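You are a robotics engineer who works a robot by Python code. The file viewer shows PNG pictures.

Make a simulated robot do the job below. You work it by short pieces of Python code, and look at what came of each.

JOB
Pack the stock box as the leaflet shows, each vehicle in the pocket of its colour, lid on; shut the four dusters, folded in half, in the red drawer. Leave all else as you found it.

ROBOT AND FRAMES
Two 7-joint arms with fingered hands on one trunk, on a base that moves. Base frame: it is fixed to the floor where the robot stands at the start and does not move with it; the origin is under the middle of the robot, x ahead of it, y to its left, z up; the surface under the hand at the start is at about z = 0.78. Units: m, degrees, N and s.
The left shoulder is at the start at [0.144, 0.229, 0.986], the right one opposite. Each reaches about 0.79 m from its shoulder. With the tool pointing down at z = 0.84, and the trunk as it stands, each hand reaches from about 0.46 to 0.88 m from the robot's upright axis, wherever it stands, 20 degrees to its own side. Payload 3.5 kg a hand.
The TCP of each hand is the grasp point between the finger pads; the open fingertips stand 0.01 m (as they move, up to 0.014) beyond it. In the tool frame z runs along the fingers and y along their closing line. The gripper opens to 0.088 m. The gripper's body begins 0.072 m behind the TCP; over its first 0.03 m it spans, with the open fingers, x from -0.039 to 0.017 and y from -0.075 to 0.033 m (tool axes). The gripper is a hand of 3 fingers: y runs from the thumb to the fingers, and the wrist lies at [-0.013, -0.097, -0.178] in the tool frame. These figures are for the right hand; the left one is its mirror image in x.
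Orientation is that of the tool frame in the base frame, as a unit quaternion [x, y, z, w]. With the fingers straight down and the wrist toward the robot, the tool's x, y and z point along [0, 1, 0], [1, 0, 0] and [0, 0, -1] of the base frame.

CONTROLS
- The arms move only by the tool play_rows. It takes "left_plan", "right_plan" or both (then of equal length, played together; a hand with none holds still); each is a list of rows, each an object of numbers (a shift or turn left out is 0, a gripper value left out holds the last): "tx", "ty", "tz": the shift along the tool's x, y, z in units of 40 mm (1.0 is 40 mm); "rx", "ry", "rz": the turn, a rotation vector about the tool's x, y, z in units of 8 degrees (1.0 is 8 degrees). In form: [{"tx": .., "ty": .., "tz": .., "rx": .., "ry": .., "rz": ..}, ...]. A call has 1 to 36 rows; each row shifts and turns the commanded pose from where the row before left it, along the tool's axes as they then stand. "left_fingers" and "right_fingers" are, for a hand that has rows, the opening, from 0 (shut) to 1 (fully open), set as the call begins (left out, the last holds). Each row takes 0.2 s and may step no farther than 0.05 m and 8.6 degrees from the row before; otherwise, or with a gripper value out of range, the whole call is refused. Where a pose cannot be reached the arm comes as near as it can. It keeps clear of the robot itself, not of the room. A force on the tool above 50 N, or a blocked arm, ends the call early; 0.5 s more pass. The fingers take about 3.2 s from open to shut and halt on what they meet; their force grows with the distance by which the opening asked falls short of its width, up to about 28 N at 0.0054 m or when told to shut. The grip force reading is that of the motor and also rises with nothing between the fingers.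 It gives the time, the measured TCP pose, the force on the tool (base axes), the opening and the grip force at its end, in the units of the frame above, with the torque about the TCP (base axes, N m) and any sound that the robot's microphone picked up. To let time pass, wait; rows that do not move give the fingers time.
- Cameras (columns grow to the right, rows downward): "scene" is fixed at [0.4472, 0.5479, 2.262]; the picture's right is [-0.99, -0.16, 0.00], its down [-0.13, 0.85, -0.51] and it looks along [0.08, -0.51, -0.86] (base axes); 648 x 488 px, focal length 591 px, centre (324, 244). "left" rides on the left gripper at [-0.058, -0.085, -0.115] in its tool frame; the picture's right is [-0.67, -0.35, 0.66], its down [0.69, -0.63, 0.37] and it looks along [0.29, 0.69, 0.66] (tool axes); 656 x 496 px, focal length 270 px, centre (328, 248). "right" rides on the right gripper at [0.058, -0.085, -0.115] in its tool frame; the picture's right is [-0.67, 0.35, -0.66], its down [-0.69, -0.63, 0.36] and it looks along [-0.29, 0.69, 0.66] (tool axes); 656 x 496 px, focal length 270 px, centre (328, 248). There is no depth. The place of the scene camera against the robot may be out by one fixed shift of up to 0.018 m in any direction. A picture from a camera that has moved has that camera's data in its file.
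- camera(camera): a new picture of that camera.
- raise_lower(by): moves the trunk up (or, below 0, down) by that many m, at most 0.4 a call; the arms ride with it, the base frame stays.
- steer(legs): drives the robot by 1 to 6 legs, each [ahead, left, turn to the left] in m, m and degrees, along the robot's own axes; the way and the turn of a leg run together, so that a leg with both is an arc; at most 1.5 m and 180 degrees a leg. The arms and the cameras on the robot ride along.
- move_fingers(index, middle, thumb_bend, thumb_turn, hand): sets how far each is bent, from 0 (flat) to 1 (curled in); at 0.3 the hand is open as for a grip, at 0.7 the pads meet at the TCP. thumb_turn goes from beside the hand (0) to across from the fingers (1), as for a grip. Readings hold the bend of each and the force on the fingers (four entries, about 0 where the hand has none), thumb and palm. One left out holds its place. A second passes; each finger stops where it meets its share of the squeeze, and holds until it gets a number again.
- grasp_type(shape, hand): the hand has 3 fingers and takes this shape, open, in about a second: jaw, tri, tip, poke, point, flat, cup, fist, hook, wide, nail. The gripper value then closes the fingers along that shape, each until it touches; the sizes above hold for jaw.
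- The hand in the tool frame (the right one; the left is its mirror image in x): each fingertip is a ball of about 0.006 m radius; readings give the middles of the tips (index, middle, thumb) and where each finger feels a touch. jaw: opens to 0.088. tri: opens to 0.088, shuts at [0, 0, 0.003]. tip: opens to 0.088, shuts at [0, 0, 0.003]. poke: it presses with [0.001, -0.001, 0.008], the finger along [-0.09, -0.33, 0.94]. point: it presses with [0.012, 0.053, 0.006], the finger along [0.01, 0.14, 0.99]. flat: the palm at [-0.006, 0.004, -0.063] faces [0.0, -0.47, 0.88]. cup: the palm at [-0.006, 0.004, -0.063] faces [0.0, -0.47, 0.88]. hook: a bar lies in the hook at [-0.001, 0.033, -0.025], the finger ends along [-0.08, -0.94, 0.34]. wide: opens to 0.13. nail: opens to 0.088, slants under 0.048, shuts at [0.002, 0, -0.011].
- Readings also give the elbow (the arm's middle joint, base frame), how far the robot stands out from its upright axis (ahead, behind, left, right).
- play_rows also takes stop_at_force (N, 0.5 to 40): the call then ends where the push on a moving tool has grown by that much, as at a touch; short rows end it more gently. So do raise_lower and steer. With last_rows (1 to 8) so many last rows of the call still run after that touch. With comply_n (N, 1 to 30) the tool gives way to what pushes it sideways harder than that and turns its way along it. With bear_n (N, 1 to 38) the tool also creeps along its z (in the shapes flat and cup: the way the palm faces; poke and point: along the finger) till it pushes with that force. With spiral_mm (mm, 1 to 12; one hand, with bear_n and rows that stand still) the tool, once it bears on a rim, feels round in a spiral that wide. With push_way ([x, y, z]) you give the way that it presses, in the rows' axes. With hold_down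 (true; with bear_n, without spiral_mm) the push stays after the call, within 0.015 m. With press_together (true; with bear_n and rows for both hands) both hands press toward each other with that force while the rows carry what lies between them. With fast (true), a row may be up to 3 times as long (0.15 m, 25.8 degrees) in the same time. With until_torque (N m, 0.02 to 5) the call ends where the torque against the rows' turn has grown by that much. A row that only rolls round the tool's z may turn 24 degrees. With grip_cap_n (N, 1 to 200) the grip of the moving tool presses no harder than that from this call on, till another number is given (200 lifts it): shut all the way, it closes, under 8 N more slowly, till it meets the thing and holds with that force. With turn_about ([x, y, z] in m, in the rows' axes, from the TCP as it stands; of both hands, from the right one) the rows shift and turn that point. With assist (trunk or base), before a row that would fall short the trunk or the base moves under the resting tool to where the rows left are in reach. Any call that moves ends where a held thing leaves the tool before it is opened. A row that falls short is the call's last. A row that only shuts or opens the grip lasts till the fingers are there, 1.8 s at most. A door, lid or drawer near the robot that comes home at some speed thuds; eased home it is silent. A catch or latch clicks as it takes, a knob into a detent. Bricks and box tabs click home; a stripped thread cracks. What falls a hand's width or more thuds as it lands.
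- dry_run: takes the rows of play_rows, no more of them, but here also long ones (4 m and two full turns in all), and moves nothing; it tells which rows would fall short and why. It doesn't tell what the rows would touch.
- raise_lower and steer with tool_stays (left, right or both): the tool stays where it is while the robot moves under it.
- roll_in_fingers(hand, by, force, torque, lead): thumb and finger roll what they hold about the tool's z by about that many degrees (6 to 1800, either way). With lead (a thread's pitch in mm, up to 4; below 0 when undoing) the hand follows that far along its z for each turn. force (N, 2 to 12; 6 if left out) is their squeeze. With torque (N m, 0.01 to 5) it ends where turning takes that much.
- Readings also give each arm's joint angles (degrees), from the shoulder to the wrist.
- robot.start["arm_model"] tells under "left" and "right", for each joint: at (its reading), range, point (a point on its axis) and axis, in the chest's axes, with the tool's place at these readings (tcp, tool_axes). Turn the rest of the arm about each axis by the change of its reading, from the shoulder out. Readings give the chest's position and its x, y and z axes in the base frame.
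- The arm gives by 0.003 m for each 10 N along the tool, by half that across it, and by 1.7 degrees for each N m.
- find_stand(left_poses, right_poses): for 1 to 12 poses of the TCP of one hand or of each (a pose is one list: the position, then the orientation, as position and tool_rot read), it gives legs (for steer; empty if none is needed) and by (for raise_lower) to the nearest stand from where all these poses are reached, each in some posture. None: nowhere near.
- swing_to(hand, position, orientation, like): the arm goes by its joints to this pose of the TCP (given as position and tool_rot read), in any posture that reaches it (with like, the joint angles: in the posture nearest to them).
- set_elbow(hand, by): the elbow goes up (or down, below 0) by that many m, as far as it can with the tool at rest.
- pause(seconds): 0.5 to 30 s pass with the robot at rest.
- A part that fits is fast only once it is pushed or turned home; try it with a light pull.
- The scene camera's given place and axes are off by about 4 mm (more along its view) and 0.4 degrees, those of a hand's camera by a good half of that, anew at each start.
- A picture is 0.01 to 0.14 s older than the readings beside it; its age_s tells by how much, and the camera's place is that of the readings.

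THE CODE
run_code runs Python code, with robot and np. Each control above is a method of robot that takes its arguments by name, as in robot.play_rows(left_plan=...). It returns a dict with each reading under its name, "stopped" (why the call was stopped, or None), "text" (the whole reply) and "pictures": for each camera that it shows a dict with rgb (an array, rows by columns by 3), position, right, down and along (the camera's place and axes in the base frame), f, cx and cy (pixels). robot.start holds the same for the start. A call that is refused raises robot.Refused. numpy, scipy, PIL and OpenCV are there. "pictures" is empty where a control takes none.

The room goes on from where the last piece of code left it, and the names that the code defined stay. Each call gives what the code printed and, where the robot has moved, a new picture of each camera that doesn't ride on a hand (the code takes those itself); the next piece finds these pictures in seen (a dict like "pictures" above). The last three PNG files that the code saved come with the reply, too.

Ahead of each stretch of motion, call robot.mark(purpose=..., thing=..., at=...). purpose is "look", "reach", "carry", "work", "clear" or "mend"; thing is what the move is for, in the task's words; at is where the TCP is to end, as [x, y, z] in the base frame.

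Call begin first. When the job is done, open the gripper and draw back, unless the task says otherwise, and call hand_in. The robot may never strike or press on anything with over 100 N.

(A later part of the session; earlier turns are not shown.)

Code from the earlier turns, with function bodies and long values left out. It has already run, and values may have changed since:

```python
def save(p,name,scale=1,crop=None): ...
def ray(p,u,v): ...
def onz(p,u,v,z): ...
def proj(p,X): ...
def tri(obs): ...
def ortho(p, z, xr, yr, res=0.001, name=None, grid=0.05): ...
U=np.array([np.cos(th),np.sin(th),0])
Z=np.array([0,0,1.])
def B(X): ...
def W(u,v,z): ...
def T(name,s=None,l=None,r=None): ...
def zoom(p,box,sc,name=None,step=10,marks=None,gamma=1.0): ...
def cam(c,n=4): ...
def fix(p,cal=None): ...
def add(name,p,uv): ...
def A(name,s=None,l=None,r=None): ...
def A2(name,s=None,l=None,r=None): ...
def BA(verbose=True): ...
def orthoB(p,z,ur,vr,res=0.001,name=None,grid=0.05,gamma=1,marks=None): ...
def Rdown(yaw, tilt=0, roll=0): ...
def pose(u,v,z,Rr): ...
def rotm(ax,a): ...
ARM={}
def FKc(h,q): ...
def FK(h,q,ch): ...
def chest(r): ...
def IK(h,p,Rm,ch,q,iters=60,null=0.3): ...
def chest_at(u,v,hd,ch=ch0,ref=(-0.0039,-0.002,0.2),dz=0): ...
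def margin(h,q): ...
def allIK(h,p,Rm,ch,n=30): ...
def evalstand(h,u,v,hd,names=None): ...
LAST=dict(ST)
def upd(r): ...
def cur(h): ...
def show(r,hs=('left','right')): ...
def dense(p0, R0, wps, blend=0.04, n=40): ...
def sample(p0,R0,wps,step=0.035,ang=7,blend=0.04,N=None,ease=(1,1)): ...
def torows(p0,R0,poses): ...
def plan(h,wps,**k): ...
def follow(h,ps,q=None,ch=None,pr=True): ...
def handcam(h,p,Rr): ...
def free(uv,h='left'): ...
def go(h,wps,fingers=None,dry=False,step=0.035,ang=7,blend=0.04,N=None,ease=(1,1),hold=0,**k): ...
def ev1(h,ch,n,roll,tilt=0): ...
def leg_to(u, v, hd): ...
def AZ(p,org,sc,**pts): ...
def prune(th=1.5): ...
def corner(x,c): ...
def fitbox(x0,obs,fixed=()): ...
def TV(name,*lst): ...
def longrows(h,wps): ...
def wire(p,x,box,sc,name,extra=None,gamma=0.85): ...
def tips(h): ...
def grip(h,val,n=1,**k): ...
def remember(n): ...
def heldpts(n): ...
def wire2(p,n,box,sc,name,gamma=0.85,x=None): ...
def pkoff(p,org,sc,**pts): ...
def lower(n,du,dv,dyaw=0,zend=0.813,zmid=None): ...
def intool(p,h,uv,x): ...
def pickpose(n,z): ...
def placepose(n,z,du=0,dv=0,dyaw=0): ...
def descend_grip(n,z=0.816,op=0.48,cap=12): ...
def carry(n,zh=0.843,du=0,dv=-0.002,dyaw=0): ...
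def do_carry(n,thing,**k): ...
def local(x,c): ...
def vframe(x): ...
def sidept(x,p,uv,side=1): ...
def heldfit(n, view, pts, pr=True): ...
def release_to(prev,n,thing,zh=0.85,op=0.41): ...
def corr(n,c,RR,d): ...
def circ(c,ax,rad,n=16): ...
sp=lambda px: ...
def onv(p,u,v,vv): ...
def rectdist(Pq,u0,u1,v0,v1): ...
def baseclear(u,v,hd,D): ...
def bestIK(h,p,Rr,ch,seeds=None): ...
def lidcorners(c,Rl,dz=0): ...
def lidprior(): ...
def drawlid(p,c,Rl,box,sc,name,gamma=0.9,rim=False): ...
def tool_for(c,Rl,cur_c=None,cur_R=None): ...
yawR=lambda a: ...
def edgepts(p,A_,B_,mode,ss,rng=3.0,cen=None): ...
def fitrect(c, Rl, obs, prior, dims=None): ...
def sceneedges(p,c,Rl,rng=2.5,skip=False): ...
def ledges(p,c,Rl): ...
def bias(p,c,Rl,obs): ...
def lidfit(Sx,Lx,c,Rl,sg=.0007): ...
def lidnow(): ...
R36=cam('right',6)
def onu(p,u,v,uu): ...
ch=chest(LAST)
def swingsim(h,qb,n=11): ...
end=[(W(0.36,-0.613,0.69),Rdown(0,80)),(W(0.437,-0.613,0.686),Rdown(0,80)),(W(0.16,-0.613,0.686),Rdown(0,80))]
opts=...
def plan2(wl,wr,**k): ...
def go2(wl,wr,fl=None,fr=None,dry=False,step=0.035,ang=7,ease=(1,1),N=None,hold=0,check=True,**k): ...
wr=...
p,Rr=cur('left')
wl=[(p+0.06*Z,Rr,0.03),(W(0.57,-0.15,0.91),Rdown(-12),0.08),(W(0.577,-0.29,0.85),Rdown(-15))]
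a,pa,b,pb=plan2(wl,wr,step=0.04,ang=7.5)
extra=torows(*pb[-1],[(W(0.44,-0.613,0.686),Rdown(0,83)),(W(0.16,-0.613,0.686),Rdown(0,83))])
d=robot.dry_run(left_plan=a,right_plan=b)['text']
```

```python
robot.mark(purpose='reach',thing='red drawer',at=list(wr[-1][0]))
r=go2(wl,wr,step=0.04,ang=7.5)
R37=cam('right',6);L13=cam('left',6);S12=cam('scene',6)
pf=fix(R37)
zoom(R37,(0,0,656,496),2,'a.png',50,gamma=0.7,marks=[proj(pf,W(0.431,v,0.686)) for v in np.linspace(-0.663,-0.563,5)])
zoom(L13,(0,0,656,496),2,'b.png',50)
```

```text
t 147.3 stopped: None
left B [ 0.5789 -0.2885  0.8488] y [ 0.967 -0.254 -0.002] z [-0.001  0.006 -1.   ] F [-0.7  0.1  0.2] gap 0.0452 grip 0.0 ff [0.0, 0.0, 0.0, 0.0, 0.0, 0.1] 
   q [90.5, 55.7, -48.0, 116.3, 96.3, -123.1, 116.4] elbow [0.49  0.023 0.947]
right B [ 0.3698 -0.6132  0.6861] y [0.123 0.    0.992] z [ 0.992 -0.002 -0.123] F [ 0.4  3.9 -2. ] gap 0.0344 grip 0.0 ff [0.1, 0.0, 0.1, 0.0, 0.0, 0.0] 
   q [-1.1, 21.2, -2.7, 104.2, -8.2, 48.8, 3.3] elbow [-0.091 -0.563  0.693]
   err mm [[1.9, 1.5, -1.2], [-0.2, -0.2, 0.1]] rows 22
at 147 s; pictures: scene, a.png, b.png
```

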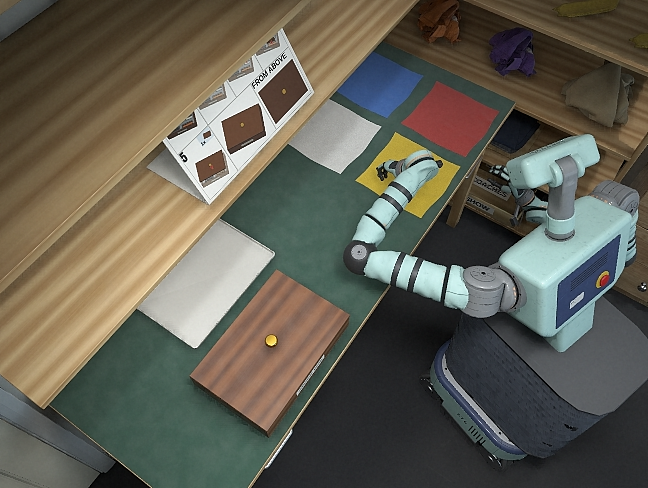

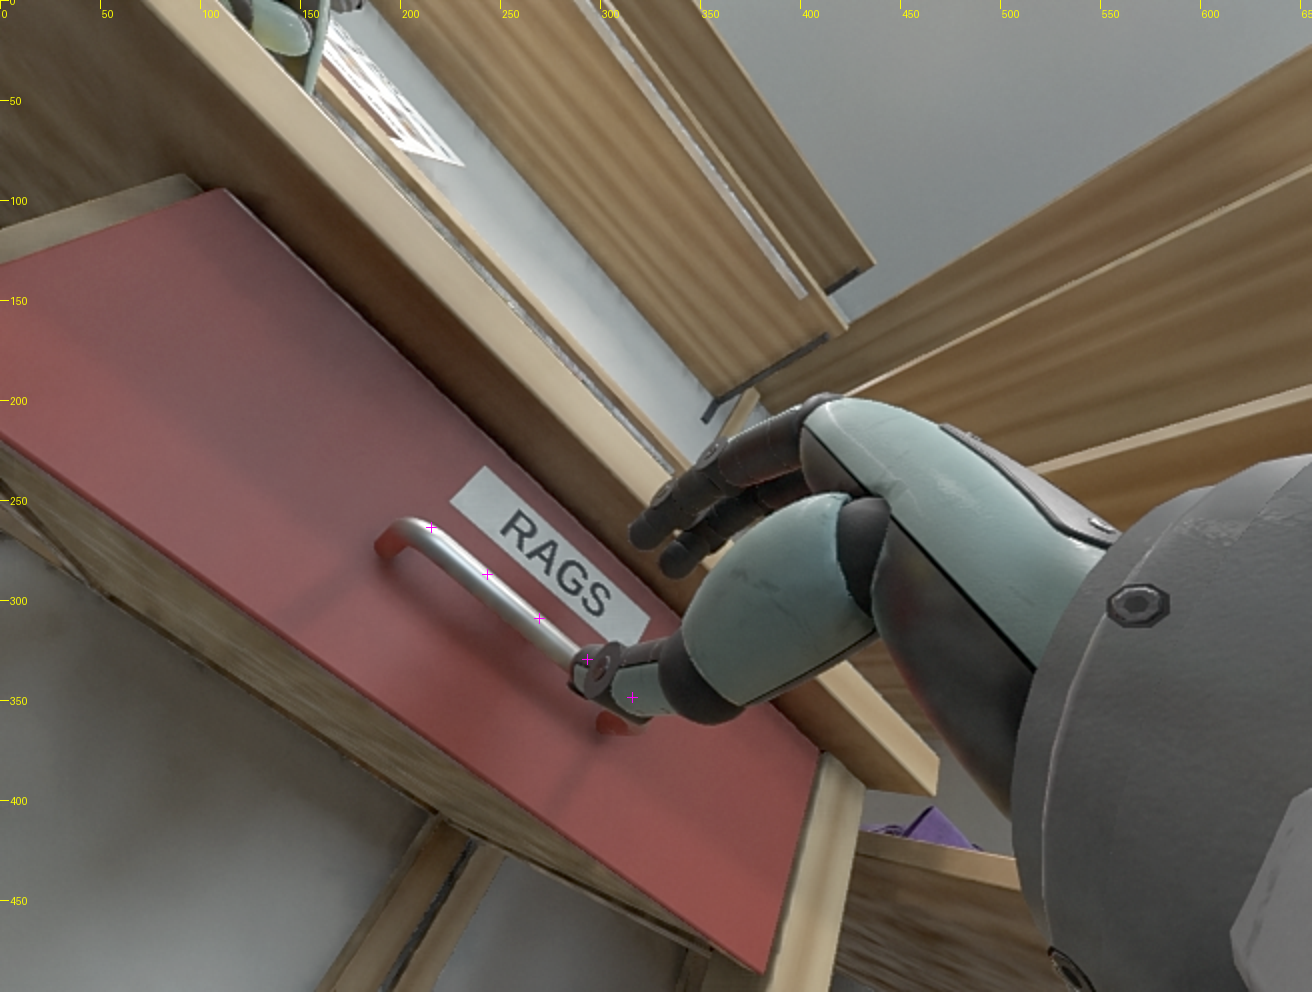

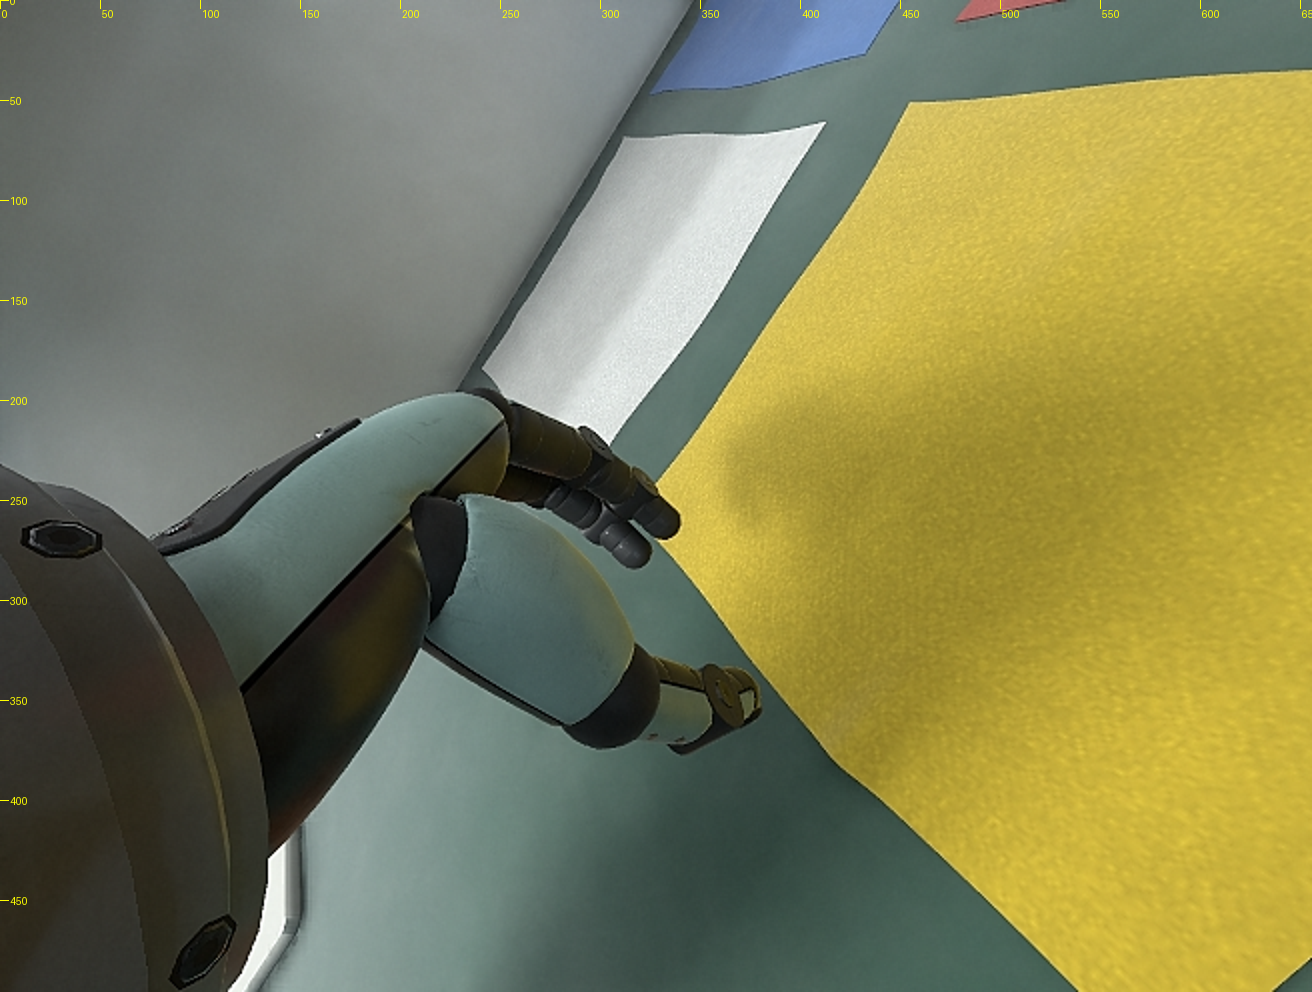

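```python
vr=(R37,(0,0),2)
def lineX(p,uv,p2,uvs):
    # point of ray (p,uv) in the plane through camera p2 and the image line uvs
    o,d=ray(fix(p),*uv);o2,a=ray(fix(p2),*uvs[0]);_,b=ray(fix(p2),*uvs[1]);n=np.cross(a,b)
    return o+d*((o2-o)@n)/(d@n)
for uv in [(445,552),(500,596),(560,646)]:print('bar',B(lineX(R37,(uv[0]/2,uv[1]/2),R36,[(255+400/12,205+398/12),(255+800/12,205+468/12)])))
Rf=fix(R37)
for nm,uv in [('post L',(383,548)),('post R',(608,724))]:print(nm,B(onz(Rf,uv[0]/2,uv[1]/2,0.683)))
print('bottom edge',B(lineX(R37,(150,323),R36,[(255+20/12,205+190/12),(255+800/12,205+370/12)])))
for nm,uv in [('top left',(222,188)),('top right',(820,752)),('bottom right',(765,975)),('bottom',(0,438))]:print(nm,B(onu(Rf,uv[0]/2,uv[1]/2,0.466)))
print('bench underside edge',B(onu(Rf,400/2,260/2,0.422)),B(onu(Rf,935/2,796/2,0.422)))
```

```text
bar [ 0.43   -0.5718  0.6822]
bar [ 0.4303 -0.5961  0.6828]
bar [ 0.4309 -0.6255  0.6831]
post L [ 0.4717 -0.557   0.683 ]
post R [ 0.4658 -0.678   0.683 ]
bottom edge [ 0.4634 -0.5604  0.6393]
top left [ 0.466  -0.4212  0.7481]
top right [ 0.466  -0.8125  0.7472]
bottom right [ 0.466  -0.8135  0.6392]
bottom [ 0.466  -0.4627  0.6389]
bench underside edge [ 0.422  -0.4898  0.7505] [ 0.422  -0.8576  0.7506]
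at 147 s; pictures: none, as the robot has not moved
```

```python
Rh=Rdown(0,83);ph=W(0.4365,-0.616,0.6825)
robot.mark(purpose='reach',thing='red drawer',at=list(ph))
r=go('right',[(ph,Rh)],step=0.022)
r=grip('right',0.0,grip_cap_n=24);print(r.get('right_touch'))
robot.mark(purpose='work',thing='red drawer',at=list(W(0.17,-0.616,0.6825)))
r=go('right',[(ph-0.03*U,Rh)],step=0.01,stop_at_force=25,ease=(0,0));print(r.get('right_touch'))
R38=cam('right',4);zoom(R38,(0,0,656,496),1.8,'a.png',50,gamma=0.7)
```

```text
t 148.6 stopped: None
right B [ 0.4366 -0.6162  0.6825] y [ 0.122 -0.001  0.993] z [ 0.993 -0.001 -0.122] F [ 0.3  3.1 -2.3] gap 0.0344 grip 0.0 ff [0.0, 0.1, 0.0, 0.0, 0.1, 0.1] 
   q [10.4, 19.7, -3.8, 95.7, -7.6, 45.4, 3.6] elbow [-0.028 -0.571  0.676]
   err mm [ 0.1 -0.2  0. ] deg 0.06 rows 5
t 150.7 stopped: None
right B [ 0.4379 -0.6155  0.6806] y [ 0.123 -0.001  0.992] z [ 0.992 -0.    -0.123] F [ 2.   4.2 -2.8] gap 0.0 grip 24.3 ff [5.3, 0.0, 0.0, 0.1, 23.3, 0.1] 
   q [10.5, 19.5, -3.8, 95.5, -7.7, 45.5, 3.5] elbow [-0.027 -0.571  0.676]
   tips [[0.0054, 0.0034, 0.0015], [-0.0089, 0.0012, 0.0008], [-0.0011, -0.0019, 0.0015]]
[[0.0066, 0.0056, -0.01], None, [-0.0002, -0.0022, -0.0042]]
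t 152.4 stopped: None
right B [ 0.4072 -0.6161  0.6813] y [ 0.124 -0.002  0.992] z [ 0.992 -0.001 -0.124] F [ 3.8  4.9 -4.7] gap 0.0 grip 23.5 ff [6.6, 0.0, 0.0, 0.0, 26.4, 0.1] 
   q [5.3, 20.4, -3.3, 99.4, -7.8, 47.0, 3.4] elbow [-0.056 -0.568  0.682]
   err mm [ 0.7 -0.1 -1.2] deg 0.19 rows 4
[[0.007, 0.0061, -0.0099], None, [0.0006, -0.0025, -0.0047]]
at 152 s; pictures: scene, a.png
```

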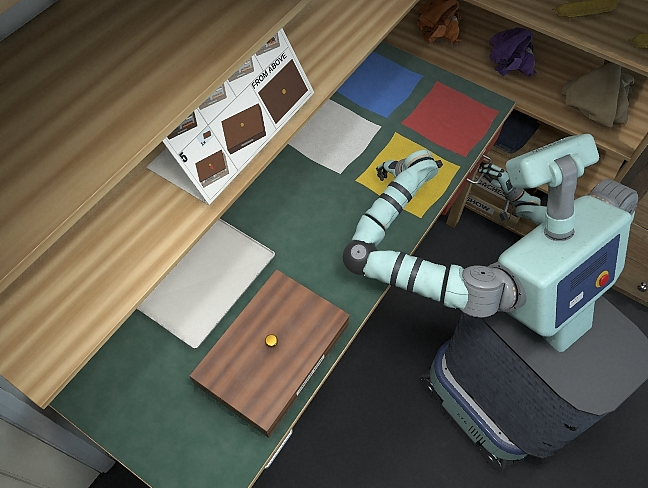

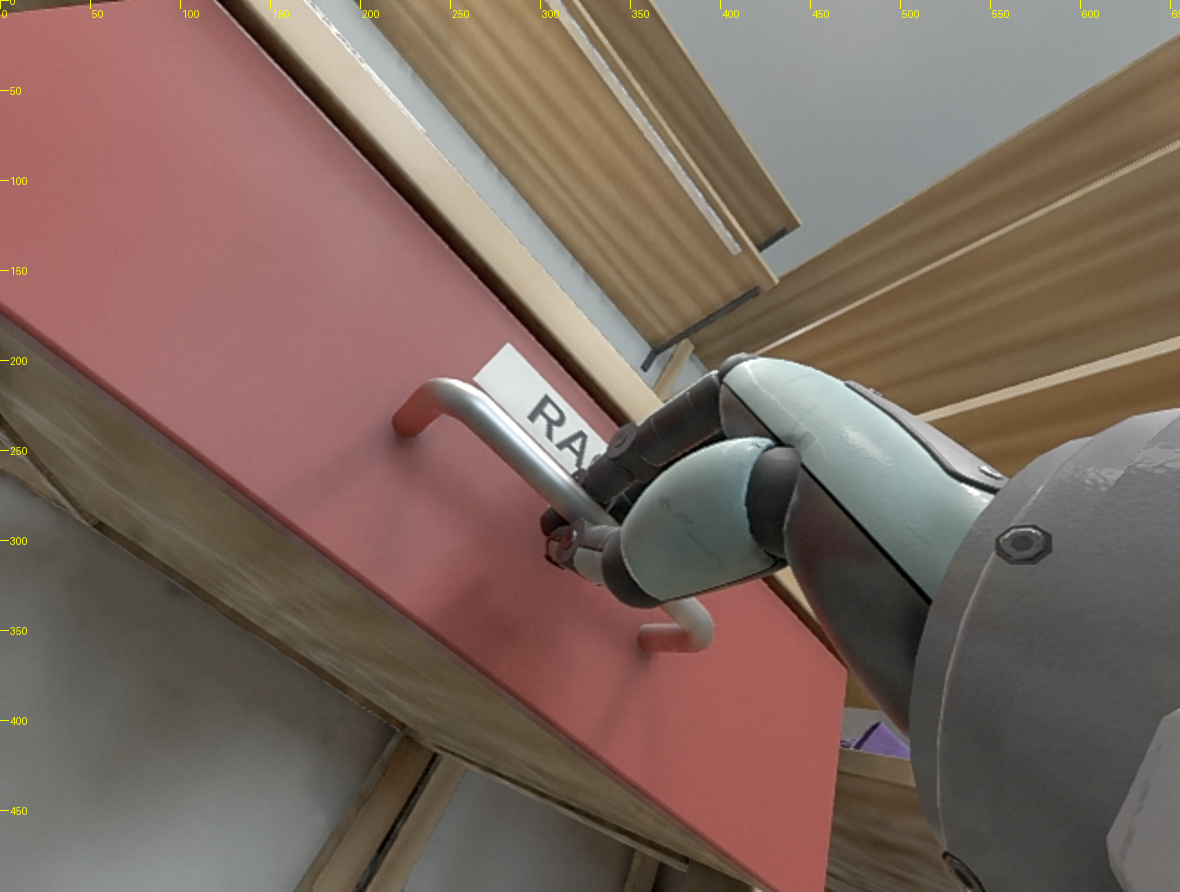

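```python
p,Rr=cur('right')
r=go('right',[(p-0.17*U+0.0008*Z,Rr)],step=0.022,ease=(1,1))
if r['stopped'] is None:
    p,Rr=cur('right');r=go('right',[(W(0.16,B(p)[1],p[2]),Rr)],step=0.012,stop_at_force=12,ease=(0,0))
S13=cam('scene',6);zoom(S13,(420,70,640,290),5.5,'a.png',10,gamma=0.7)
```

```text
t 154.8 stopped: None
right B [ 0.2367 -0.6169  0.6825] y [ 0.121 -0.002  0.993] z [ 0.993 -0.002 -0.121] F [ 4.5  5.7 -7.3] gap 0.0 grip 23.7 ff [5.4, 0.0, 0.0, 0.0, 28.8, 0.1] 
   q [-21.9, 24.4, 0.4, 109.8, -12.2, 67.1, -0.1] elbow [-0.189 -0.544  0.753]
   err mm [-0.6 -0.8  0.4] deg 0.19 rows 10
t 158.3 stopped: None
right B [ 0.1603 -0.6172  0.6826] y [ 0.121 -0.002  0.993] z [ 0.993 -0.002 -0.121] F [  4.4   3.3 -10.2] gap 0.0 grip 23.5 ff [5.1, 0.1, 0.0, 0.1, 29.3, 0.1] 
   q [-32.3, 25.2, 2.5, 108.5, -16.6, 81.3, -3.2] elbow [-0.227 -0.53   0.794]
   err mm [ 0.3 -0.3  0.1] deg 0.0 rows 7
at 158 s; pictures: scene, a.png
```

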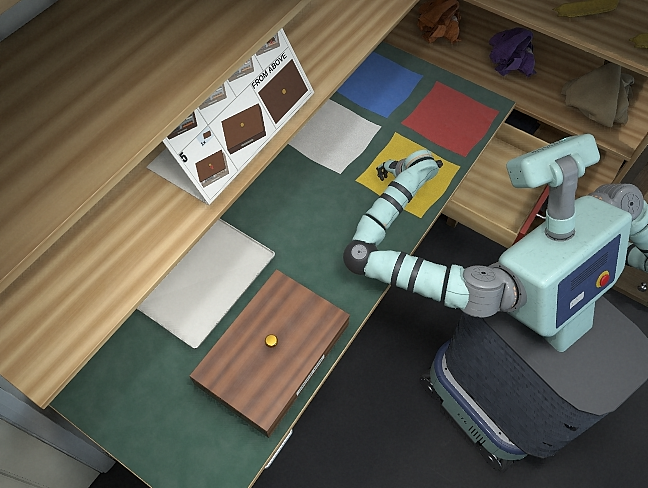

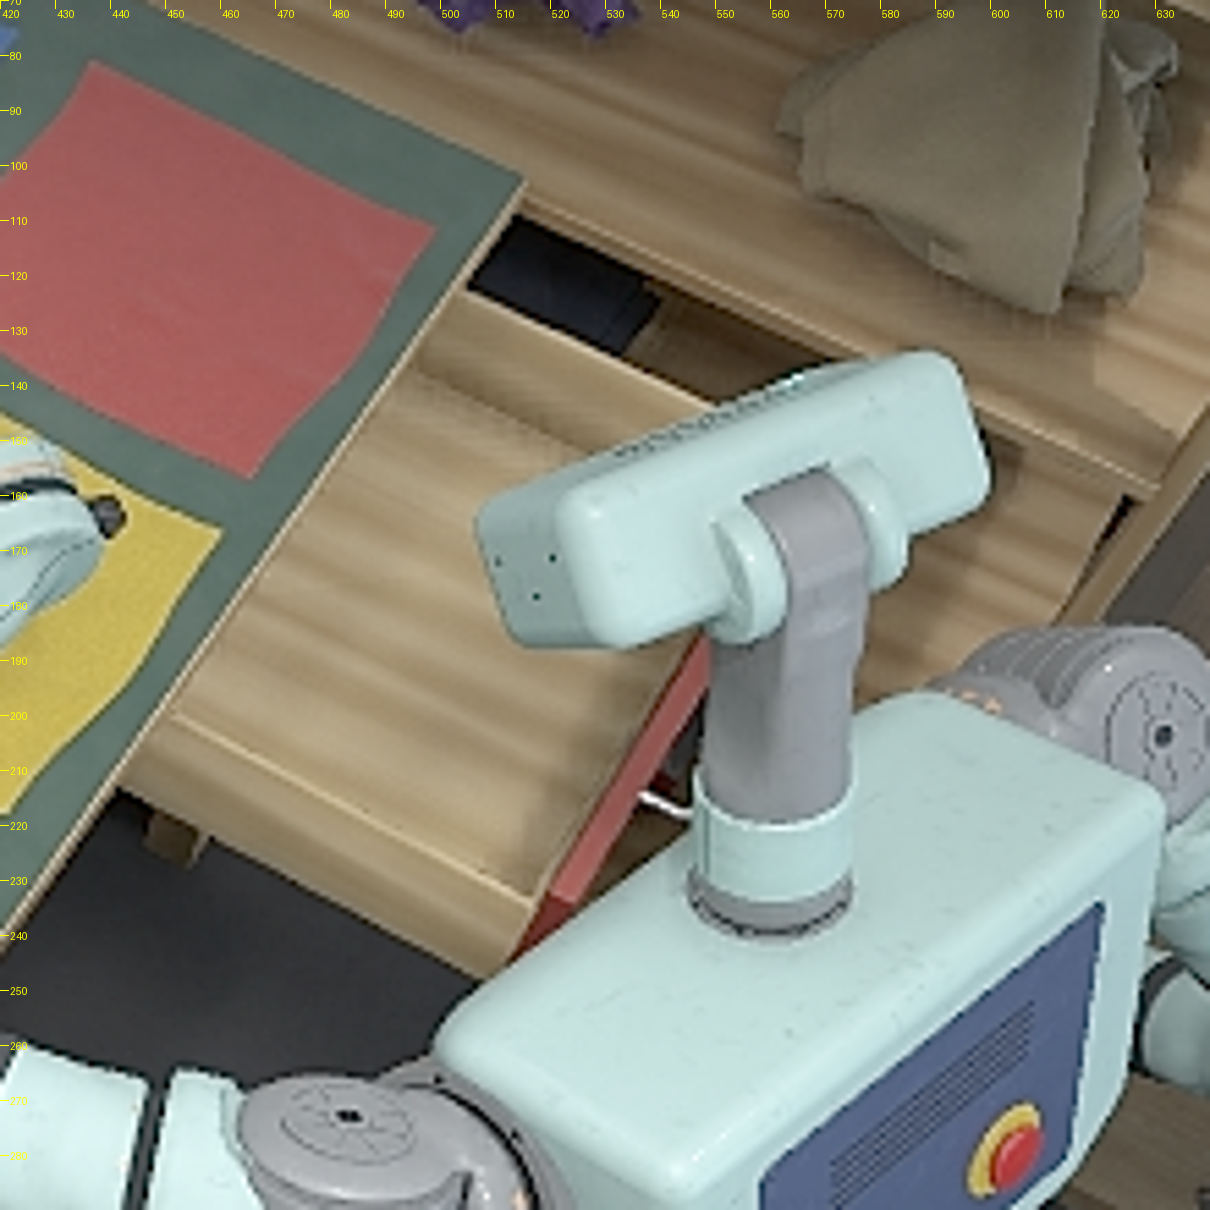

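```python
Sf=fix(S13);f=lambda x,y:(420+x/5.5,70+y/5.5)
print('front top',B(onz(Sf,*f(548,895),0.748)),B(onz(Sf,*f(575,903),0.748)))
for z in (0.72,0.73,0.74):print(z,'left wall',B(onz(Sf,*f(175,714),z)),B(onz(Sf,*f(535,903),z)),'right wall',B(onz(Sf,*f(467,292),z)),B(onz(Sf,*f(715,405),z)))
for z in (0.645,0.655):print('floor/right',B(onz(Sf,*f(420,375),z)),'left bottom',B(onz(Sf,*f(120,788),z-0.008)))
p,Rr=cur('right')
wr=[(p-0.035*U,Rr,0.012),(W(0.13,-0.66,0.85),Rdown(0,80),0.04),(W(0.36,-0.63,0.885),Rdown(0,45),0.08),(W(0.53,-0.53,0.87),Rdown(0,8),0.04),(W(0.577,-0.495,0.83),Rdown(0,0))]
rows,ps=plan('right',wr,step=0.042,ang=7.5);o=follow('right',ps,pr=False)
for (q,e,pts),pp in list(zip(o,ps))[::2]:print(B(pp[0]).round(2),q.round(),round(e,3),B(pts[3]).round(2),B(pts[5]).round(2))
nx=[(W(0.577,-0.495,0.785),Rdown(0)),(W(0.55,-0.52,0.93),Rdown(0)),(W(0.25,-0.715,0.88),Rdown(0)),(W(0.25,-0.715,0.79),Rdown(0)),(W(0.365,-0.715,0.665),Rdown(0)),(W(0.36,-0.715,0.85),Rdown(0)),(W(0.579,-0.776,0.785),Rdown(0))]
print(len(rows),robot.dry_run(right_plan=rows+torows(*ps[-1],nx))['text'].split('\n')[0][:400])
```

```text
front top [ 0.1958 -0.4151  0.748 ] [ 0.1815 -0.4188  0.748 ]
0.72 left wall [ 0.4248 -0.4256  0.72  ] [ 0.2    -0.4265  0.72  ] right wall [ 0.4255 -0.8114  0.72  ] [ 0.2613 -0.815   0.72  ]
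0.73 left wall [ 0.4232 -0.4184  0.73  ] [ 0.1998 -0.4193  0.73  ] right wall [ 0.4239 -0.8017  0.73  ] [ 0.2607 -0.8053  0.73  ]
0.74 left wall [ 0.4215 -0.4112  0.74  ] [ 0.1996 -0.4121  0.74  ] right wall [ 0.4222 -0.792   0.74  ] [ 0.2601 -0.7956  0.74  ]
floor/right [ 0.4323 -0.8029  0.645 ] left bottom [ 0.4403 -0.4192  0.637 ]
floor/right [ 0.4307 -0.7937  0.655 ] left bottom [ 0.4387 -0.4124  0.647 ]
[ 0.14 -0.62  0.68] [-34.  25.   3. 107. -18.  85.  -4.] 0.0 [-0.23 -0.53  0.8 ] [-0.05 -0.63  0.61]
[ 0.13 -0.63  0.74] [-43.  28.   9. 118. -12.  80.   1.] 0.0 [-0.26 -0.53  0.85] [-0.06 -0.64  0.67]
[ 0.13 -0.65  0.82] [-51.  31.  22. 131.  -2.  69.  10.] 0.0 [-0.27 -0.53  0.89] [-0.06 -0.66  0.75]
[ 0.19 -0.65  0.86] [-49.  36.  31. 144.  12.  39.  21.] 0.0 [-0.27 -0.56  0.9 ] [-0.01 -0.67  0.83]
[ 0.27 -0.64  0.87] [-35.  45.  36. 144.  30.  -1.  31.] 0.067 [-0.22 -0.63  0.86] [ 0.06 -0.69  0.86]
[ 0.35 -0.63  0.88] [ -7.  62.  29. 144.  41. -42.  54.] 0.061 [-0.11 -0.73  0.84] [ 0.16 -0.67  0.92]
[ 0.42 -0.6   0.88] [ 34.  84.  -4. 143.  54. -64.  77.] 0.0 [ 0.03 -0.79  0.93] [ 0.24 -0.61  0.98]
[ 0.49 -0.56  0.87] [ 72.  71. -33. 129.  74. -86.  79.] 0.0 [ 0.15 -0.77  0.93] [ 0.34 -0.57  1.01]
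[ 0.55 -0.52  0.85] [ 88.  55. -45. 108.  84. -96.  77.] 0.0 [ 0.24 -0.72  0.94] [ 0.44 -0.53  1.02]
[ 0.58 -0.5   0.83] [ 92.  48. -50.  97.  85. -96.  75.] 0.0 [ 0.27 -0.69  0.93] [ 0.48 -0.51  1.01]
19 right hand would fall short: row 8, 9, 10, 11, 12, 13, 14, 15, 16, 17, 18, 19, 20, 21, 22, 23, 24, 25, 26 (row 8: joint 1, 4 at its end (1 is at the shoulder); short by 0.031 m and 5.0 degrees; another posture of the arm reaches the last pose; with assist the robot looks for a place from which the rows are in reach)
at 158 s; pictures: scene
```

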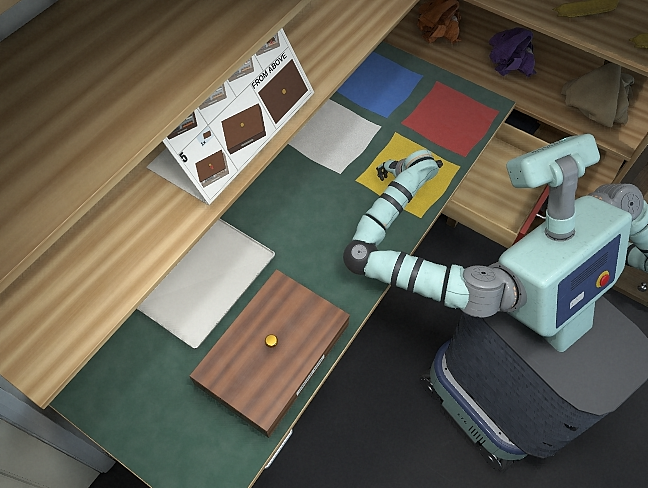

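```python
import inspect
print(ARM['right']['rng'], ARM['left']['rng'])
ps_=cam('scene',4)
from PIL import Image
Image.fromarray(ps_['rgb']).resize((1296,976)).save('s.png')
pl_=cam('left',3);Image.fromarray(pl_['rgb']).save('l.png')
pr_=cam('right',3);Image.fromarray(pr_['rgb']).save('r.png')
```

```text
[[ -66.  170.]
 [ -23.  147.]
 [-147.  147.]
 [   2.  144.]
 [-164.  164.]
 [-164.  164.]
 [-172.  172.]] [[ -66.  170.]
 [ -23.  147.]
 [-147.  147.]
 [   2.  144.]
 [-164.  164.]
 [-164.  164.]
 [-172.  172.]]
at 158 s; pictures: s.png, l.png, r.png
```

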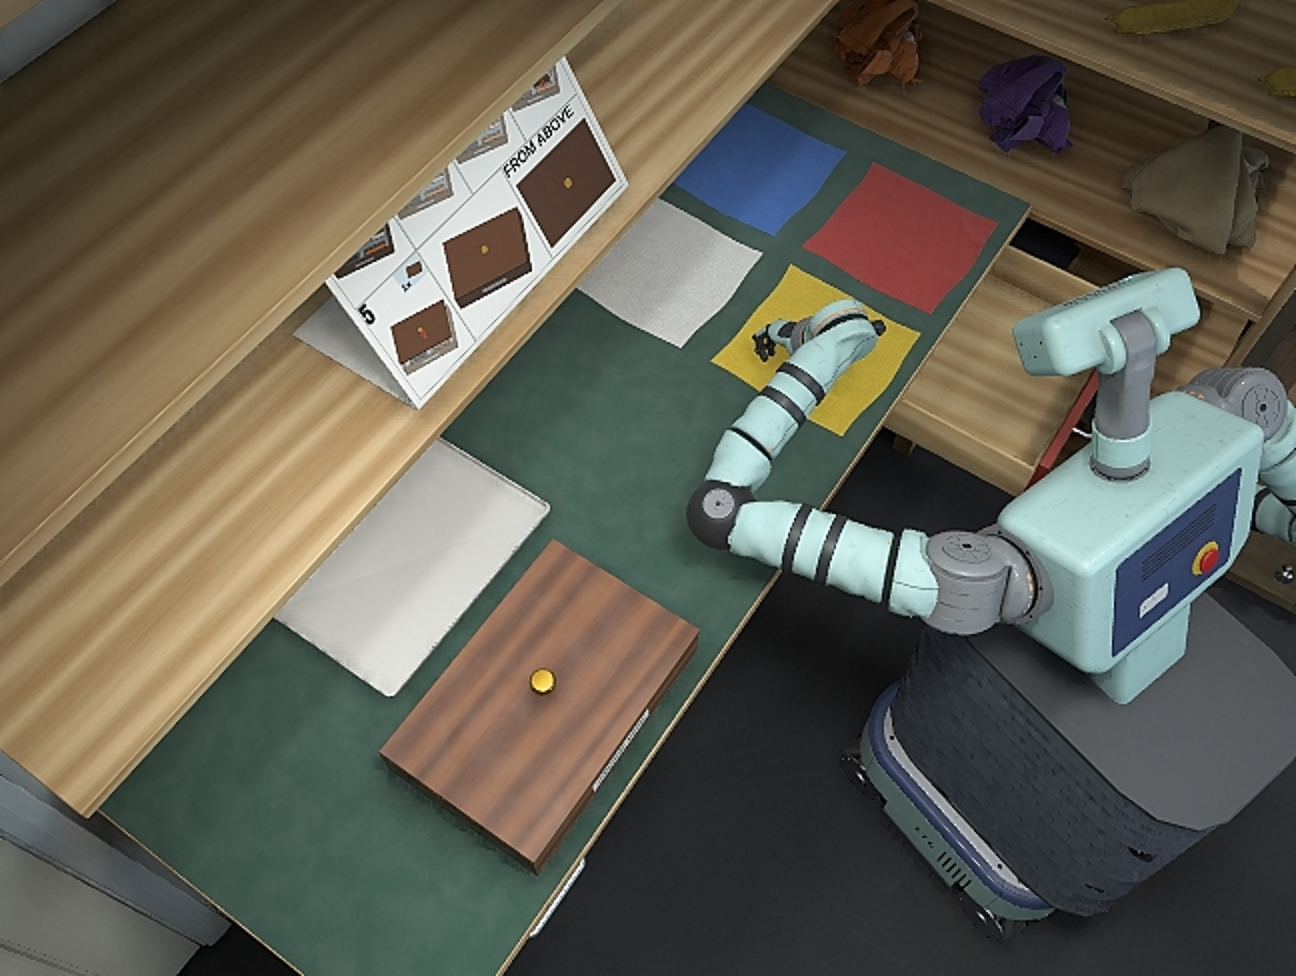

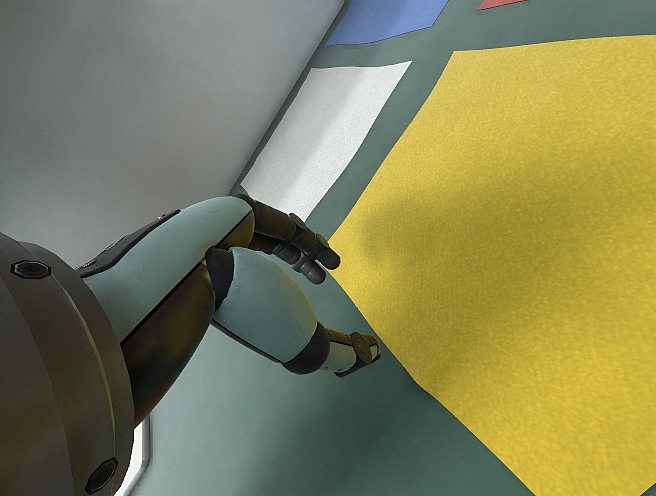

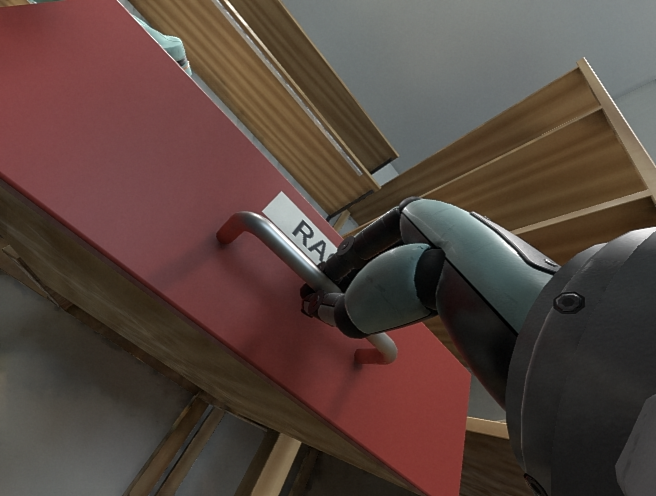

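```python
def route(vv,yw,t2=80,t3=65):
    return [(W(0.122,-0.617,0.684),Rdown(0,83),0.02),(W(0.122,vv,0.81),Rdown(yw,83),0.06),(W(0.25,vv,0.875),Rdown(yw,t2),0.06),(W(0.39,vv+0.02,0.915),Rdown(yw,t3),0.08),(W(0.52,-0.55,0.89),Rdown(yw/2,25),0.06),(W(0.577,-0.495,0.83),Rdown(0))]
for vv,yw in ((-0.64,10),(-0.66,20),(-0.62,0)):
    rows,ps=plan('right',route(vv,yw),step=0.04,ang=7.5)
    print(vv,yw,len(rows));print(robot.dry_run(right_plan=rows)['text'][:900])
o=follow('right',plan('right',route(-0.64,10),step=0.04,ang=7.5)[1])
```

```text
-0.64 10 22
every row is in reach
right fingertips at the last pose, as now bent (base frame): [[0.316, -0.685, 0.83], [0.309, -0.698, 0.832], [0.309, -0.688, 0.831]]
-0.66 20 22
every row is in reach
right fingertips at the last pose, as now bent (base frame): [[0.316, -0.685, 0.83], [0.309, -0.698, 0.832], [0.309, -0.688, 0.831]]
-0.62 0 21
right hand would fall short: row 8, 9, 10, 11, 12, 13, 14, 15, 16, 17, 18, 19, 20, 21 (row 8: joint 1, 4 at its end (1 is at the shoulder); short by 0.025 m and 1.0 degrees; another posture of the arm reaches the last pose; with assist the robot looks for a place from which the rows are in reach)
right fingertips at the last pose, as now bent (base frame): [[0.316, -0.685, 0.83], [0.309, -0.698, 0.832], [0.309, -0.688, 0.831]]
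[ 0.143 -0.617  0.683] [-34.  25.   3. 107. -18.  84.  -4.] m 32.0 e 0.0 elb [-0.23 -0.53  0.8 ] wr [-0.05 -0.63  0.61]
[ 0.122 -0.62   0.7  ] [-38.  27.   5. 109. -18.  87.  -3.] m 28.0 e 0.0 elb [-0.24 -0.53  0.82] wr [-0.07 -0.64  0.63]
[ 0.122 -0.627  0.737] [-42.  31.   9. 116. -15.  85.   1.] m 24.0 e 0.0 elb [-0.25 -0.54  0.85] wr [-0.06 -0.65  0.66]
[ 0.124 -0.633  0.775] [-45.  34.  14. 121. -12.  82.   6.] m 21.0 e 0.0 elb [-0.26 -0.55  0.87] wr [-0.06 -0.67  0.7 ]
[ 0.14  -0.638  0.809] [-46.  36.  19. 127.  -7.  76.  11.] m 17.0 e 0.0 elb [-0.26 -0.56  0.88] wr [-0.04 -0.68  0.74]
[ 0.169 -0.64   0.833] [-44.  38.  22. 131.  -1.  66.  15.] m 13.0 e 0.0 elb [-0.26 -0.58  0.88] wr [-0.02 -0.69  0.76]
[ 0.202 -0.64   0.851] [-40.  40.  24. 135.   4.  55.  19.] m 9.0 e 0.0 elb [-0.24 -0.6   0.86] wr [ 0.02 -0.69  0.78]
[ 0.237 -0.639  0.867] [-34.  43.  25. 138.  10.  43.  22.] m 6.0 e 0.0 elb [-0.23 -0.62  0.85] wr [ 0.05 -0.68  0.8 ]
[ 0.273 -0.636  0.88 ] [-27.  46.  25. 140.  17.  30.  24.] m 4.0 e 0.0 elb [-0.2  -0.64  0.83] wr [ 0.08 -0.68  0.83]
[ 0.309 -0.632  0.892] [-19.  49.  25. 142.  24.  15.  27.] m 2.0 e 0.0 elb [-0.17 -0.67  0.82] wr [ 0.12 -0.68  0.85]
[ 0.345 -0.626  0.901] [ -9.  53.  23. 142.  30.   0.  31.] m 2.0 e 0.0 elb [-0.13 -0.7   0.81] wr [ 0.15 -0.67  0.87]
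[ 0.381 -0.617  0.908] [  2.  56.  19. 142.  35. -16.  37.] m 2.0 e 0.0 elb [-0.08 -0.72  0.8 ] wr [ 0.18 -0.66  0.9 ]
[ 0.415 -0.605  0.909] [ 15.  60.  13. 141.  40. -33.  44.] m 3.0 e 0.0 elb [-0.03 -0.74  0.81] wr [ 0.22 -0.65  0.93]
[ 0.44  -0.593  0.905] [ 26.  63.   6. 139.  44. -46.  52.] m 5.0 e 0.0 elb [ 0.02 -0.76  0.82] wr [ 0.25 -0.63  0.95]
[ 0.463 -0.581  0.901] [ 38.  66.  -4. 137.  50. -57.  58.] m 7.0 e 0.0 elb [ 0.06 -0.77  0.85] wr [ 0.27 -0.62  0.97]
[ 0.486 -0.568  0.897] [ 51.  67. -14. 133.  57. -67.  63.] m 11.0 e 0.0 elb [ 0.1  -0.77  0.87] wr [ 0.31 -0.6   0.98]
[ 0.507 -0.555  0.89 ] [ 62.  64. -22. 127.  64. -76.  66.] m 17.0 e 0.0 elb [ 0.15 -0.76  0.88] wr [ 0.34 -0.58  1.  ]
[ 0.527 -0.541  0.879] [ 71.  60. -29. 121.  69. -84.  69.] m 23.0 e 0.0 elb [ 0.18 -0.75  0.89] wr [ 0.37 -0.57  1.01]
[ 0.544 -0.527  0.864] [ 78.  56. -36. 114.  75. -91.  71.] m 30.0 e 0.0 elb [ 0.22 -0.73  0.9 ] wr [ 0.41 -0.55  1.01]
[ 0.56  -0.511  0.848] [ 84.  51. -41. 107.  79. -96.  73.] m 37.0 e 0.0 elb [ 0.25 -0.71  0.91] wr [ 0.44 -0.53  1.01]
[ 0.571 -0.5    0.836] [ 88.  48. -45. 100.  82. -98.  74.] m 44.0 e 0.0 elb [ 0.26 -0.7   0.92] wr [ 0.47 -0.51  1.01]
[ 0.577 -0.495  0.83 ] [ 89.  46. -47.  97.  84. -99.  75.] m 47.0 e 0.0 elb [ 0.27 -0.69  0.92] wr [ 0.48 -0.51  1.01]
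at 158 s; pictures: scene
```

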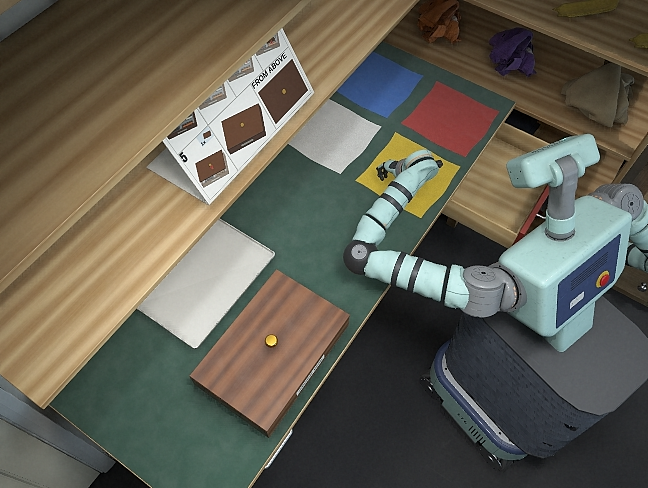

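```python
robot.mark(purpose='clear',thing='red drawer',at=W(0.122,-0.617,0.684).tolist())
r=grip('right',0.5)
rows,ps=plan('right',route(-0.65,14),step=0.04,ang=7.5)
d=robot.dry_run(right_plan=rows)['text'];print(d[:200])
if 'every row is in reach' in d:
    robot.mark(purpose='reach',thing='yellow duster',at=W(0.577,-0.495,0.83).tolist())
    r=upd(robot.play_rows(right_plan=rows[:14]));show(r,['right'])
    print(B(ps[13][0]))
```

```text
t 160.4 stopped: None
right B [ 0.1604 -0.6168  0.683 ] y [0.123 0.    0.992] z [ 0.992 -0.002 -0.123] F [ 1.2  2.9 -4.3] gap 0.0432 grip 0.1 ff [0.1, 0.0, 0.1, 0.0, 0.0, 0.1] 
   q [-32.3, 25.3, 2.5, 108.6, -16.5, 81.0, -3.1] elbow [-0.227 -0.53   0.794]
   tips [[0.0051, 0.0287, 0.0033], [-0.0095, 0.0278, 0.0026], [0.0004, -0.0292, 0.0026]]
every row is in reach
right fingertips at the last pose, as now bent (base frame): [[0.34, -0.697, 0.829], [0.334, -0.71, 0.83], [0.286, -0.678, 0.83]]
t 163.7 stopped: None
right B [ 0.4381 -0.5979  0.9073] y [0.632 0.122 0.765] z [ 0.749  0.158 -0.644] F [ 1.   2.9 -0.9] gap 0.0432 grip 0.1 ff [0.0, 0.1, 0.1, 0.0, 0.0, 0.0] 
   q [23.6, 65.0, 9.1, 137.9, 51.4, -40.1, 44.0] elbow [ 0.006 -0.762  0.833]
[ 0.4405 -0.5989  0.9053]
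at 164 s; pictures: scene
```

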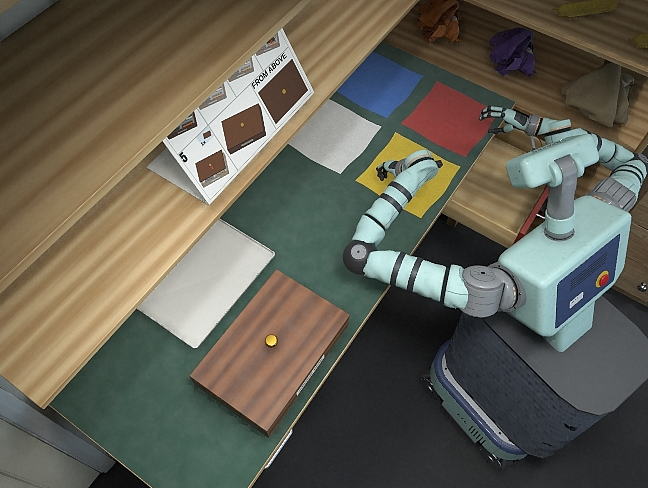

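```python
pr1=cam('right',4);pl1=cam('left',4)
Image.fromarray(pr1['rgb']).save('r.png')
orthoB(pl1,0.780,(0.42,1.02),(-0.6,-0.22),0.0007,'l.png')
orthoB(pr1,0.780,(0.42,1.02),(-0.86,-0.22),0.0007,'r2.png')
```

```text
at 164 s; pictures: r.png, l.png, r2.png
```

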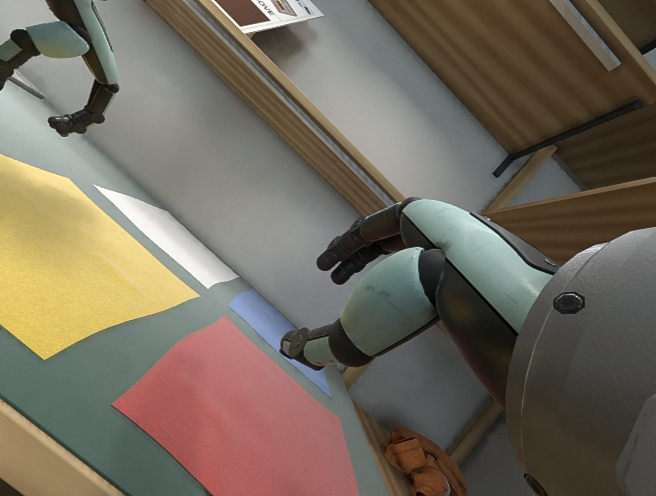

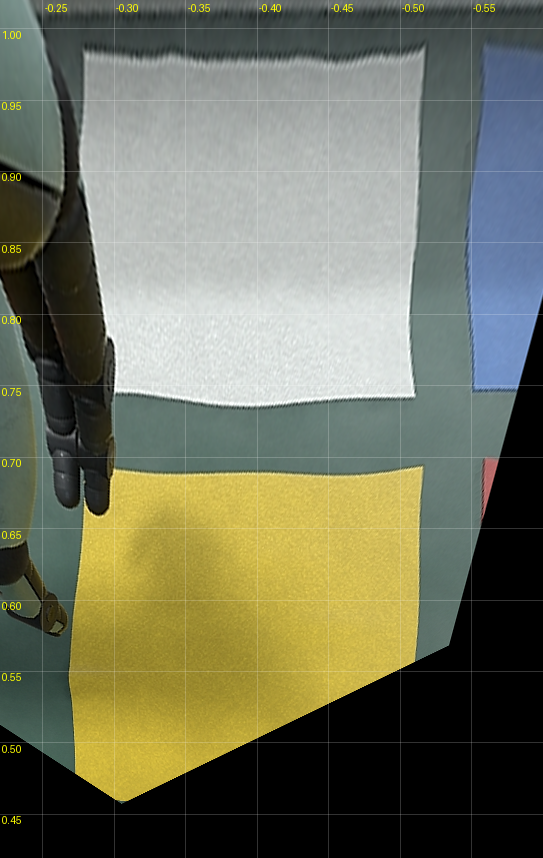

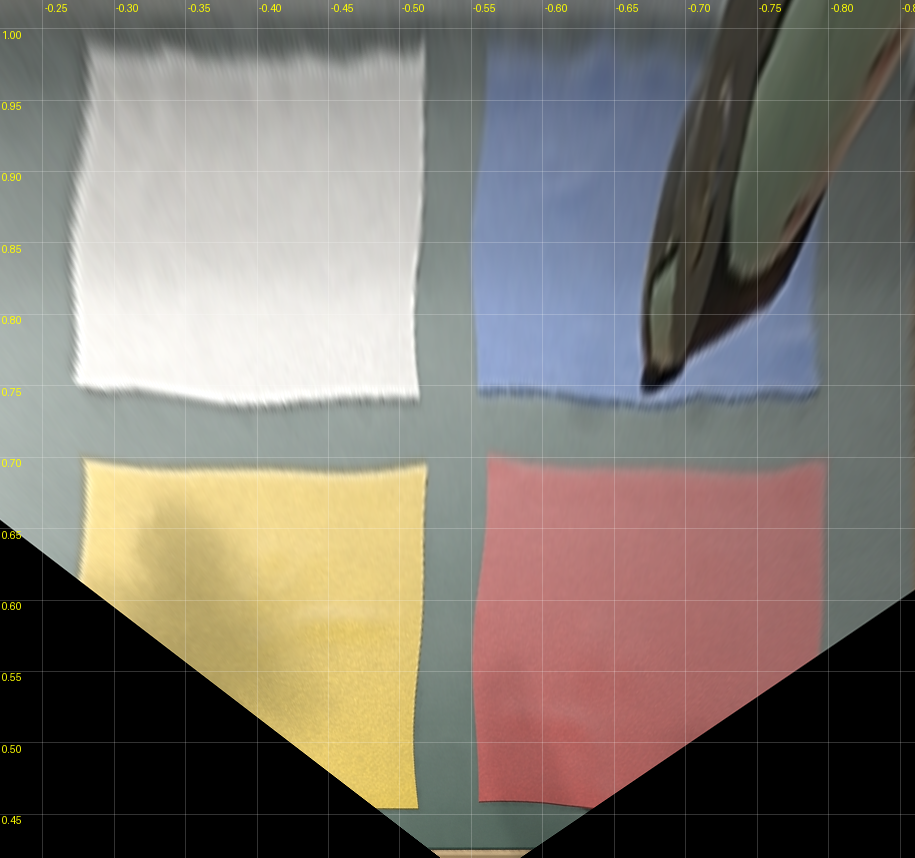

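```python
robot.mark(purpose='reach',thing='yellow duster',at=W(0.575,-0.494,0.797).tolist())
wr=[(W(0.525,-0.545,0.885),Rdown(7,22),0.06),(W(0.575,-0.494,0.835),Rdown(-3,-1),0.03),(W(0.575,-0.494,0.797),Rdown(-3,-2))]
wl=[(W(0.578,-0.300,0.797),Rdown(-12,-2))]
r=go2(wl,wr,step=0.035,ang=7.5)
pr2=cam('right',3);pl2=cam('left',3)
Image.fromarray(np.hstack([pl2['rgb'],pr2['rgb']])).save('r.png')
```

```text
t 166.0 stopped: None
left B [ 0.5776 -0.3     0.7967] y [ 0.977 -0.211 -0.037] z [-0.037  0.002 -0.999] F [-1.4  0.9  0.7] gap 0.0452 grip 0.0 ff [0.1, 0.1, 0.0, 0.0, 0.0, 0.1] 
   q [86.1, 52.0, -51.2, 114.6, 89.4, -120.3, 118.5] elbow [0.488 0.014 0.917]
right B [ 0.5751 -0.4938  0.7961] y [ 0.998 -0.054 -0.042] z [-0.042  0.002 -0.999] F [0.7 1.1 0.1] gap 0.0432 grip 0.0 ff [0.0, 0.0, 0.0, 0.0, 0.0, 0.1] 
   q [86.3, 44.2, -46.7, 97.2, 81.8, -101.4, 78.7] elbow [ 0.271 -0.681  0.902]
   err mm [[-0.4, -0.0, -0.3], [0.1, 0.2, -0.9]] rows 10
at 166 s; pictures: scene, r.png
```

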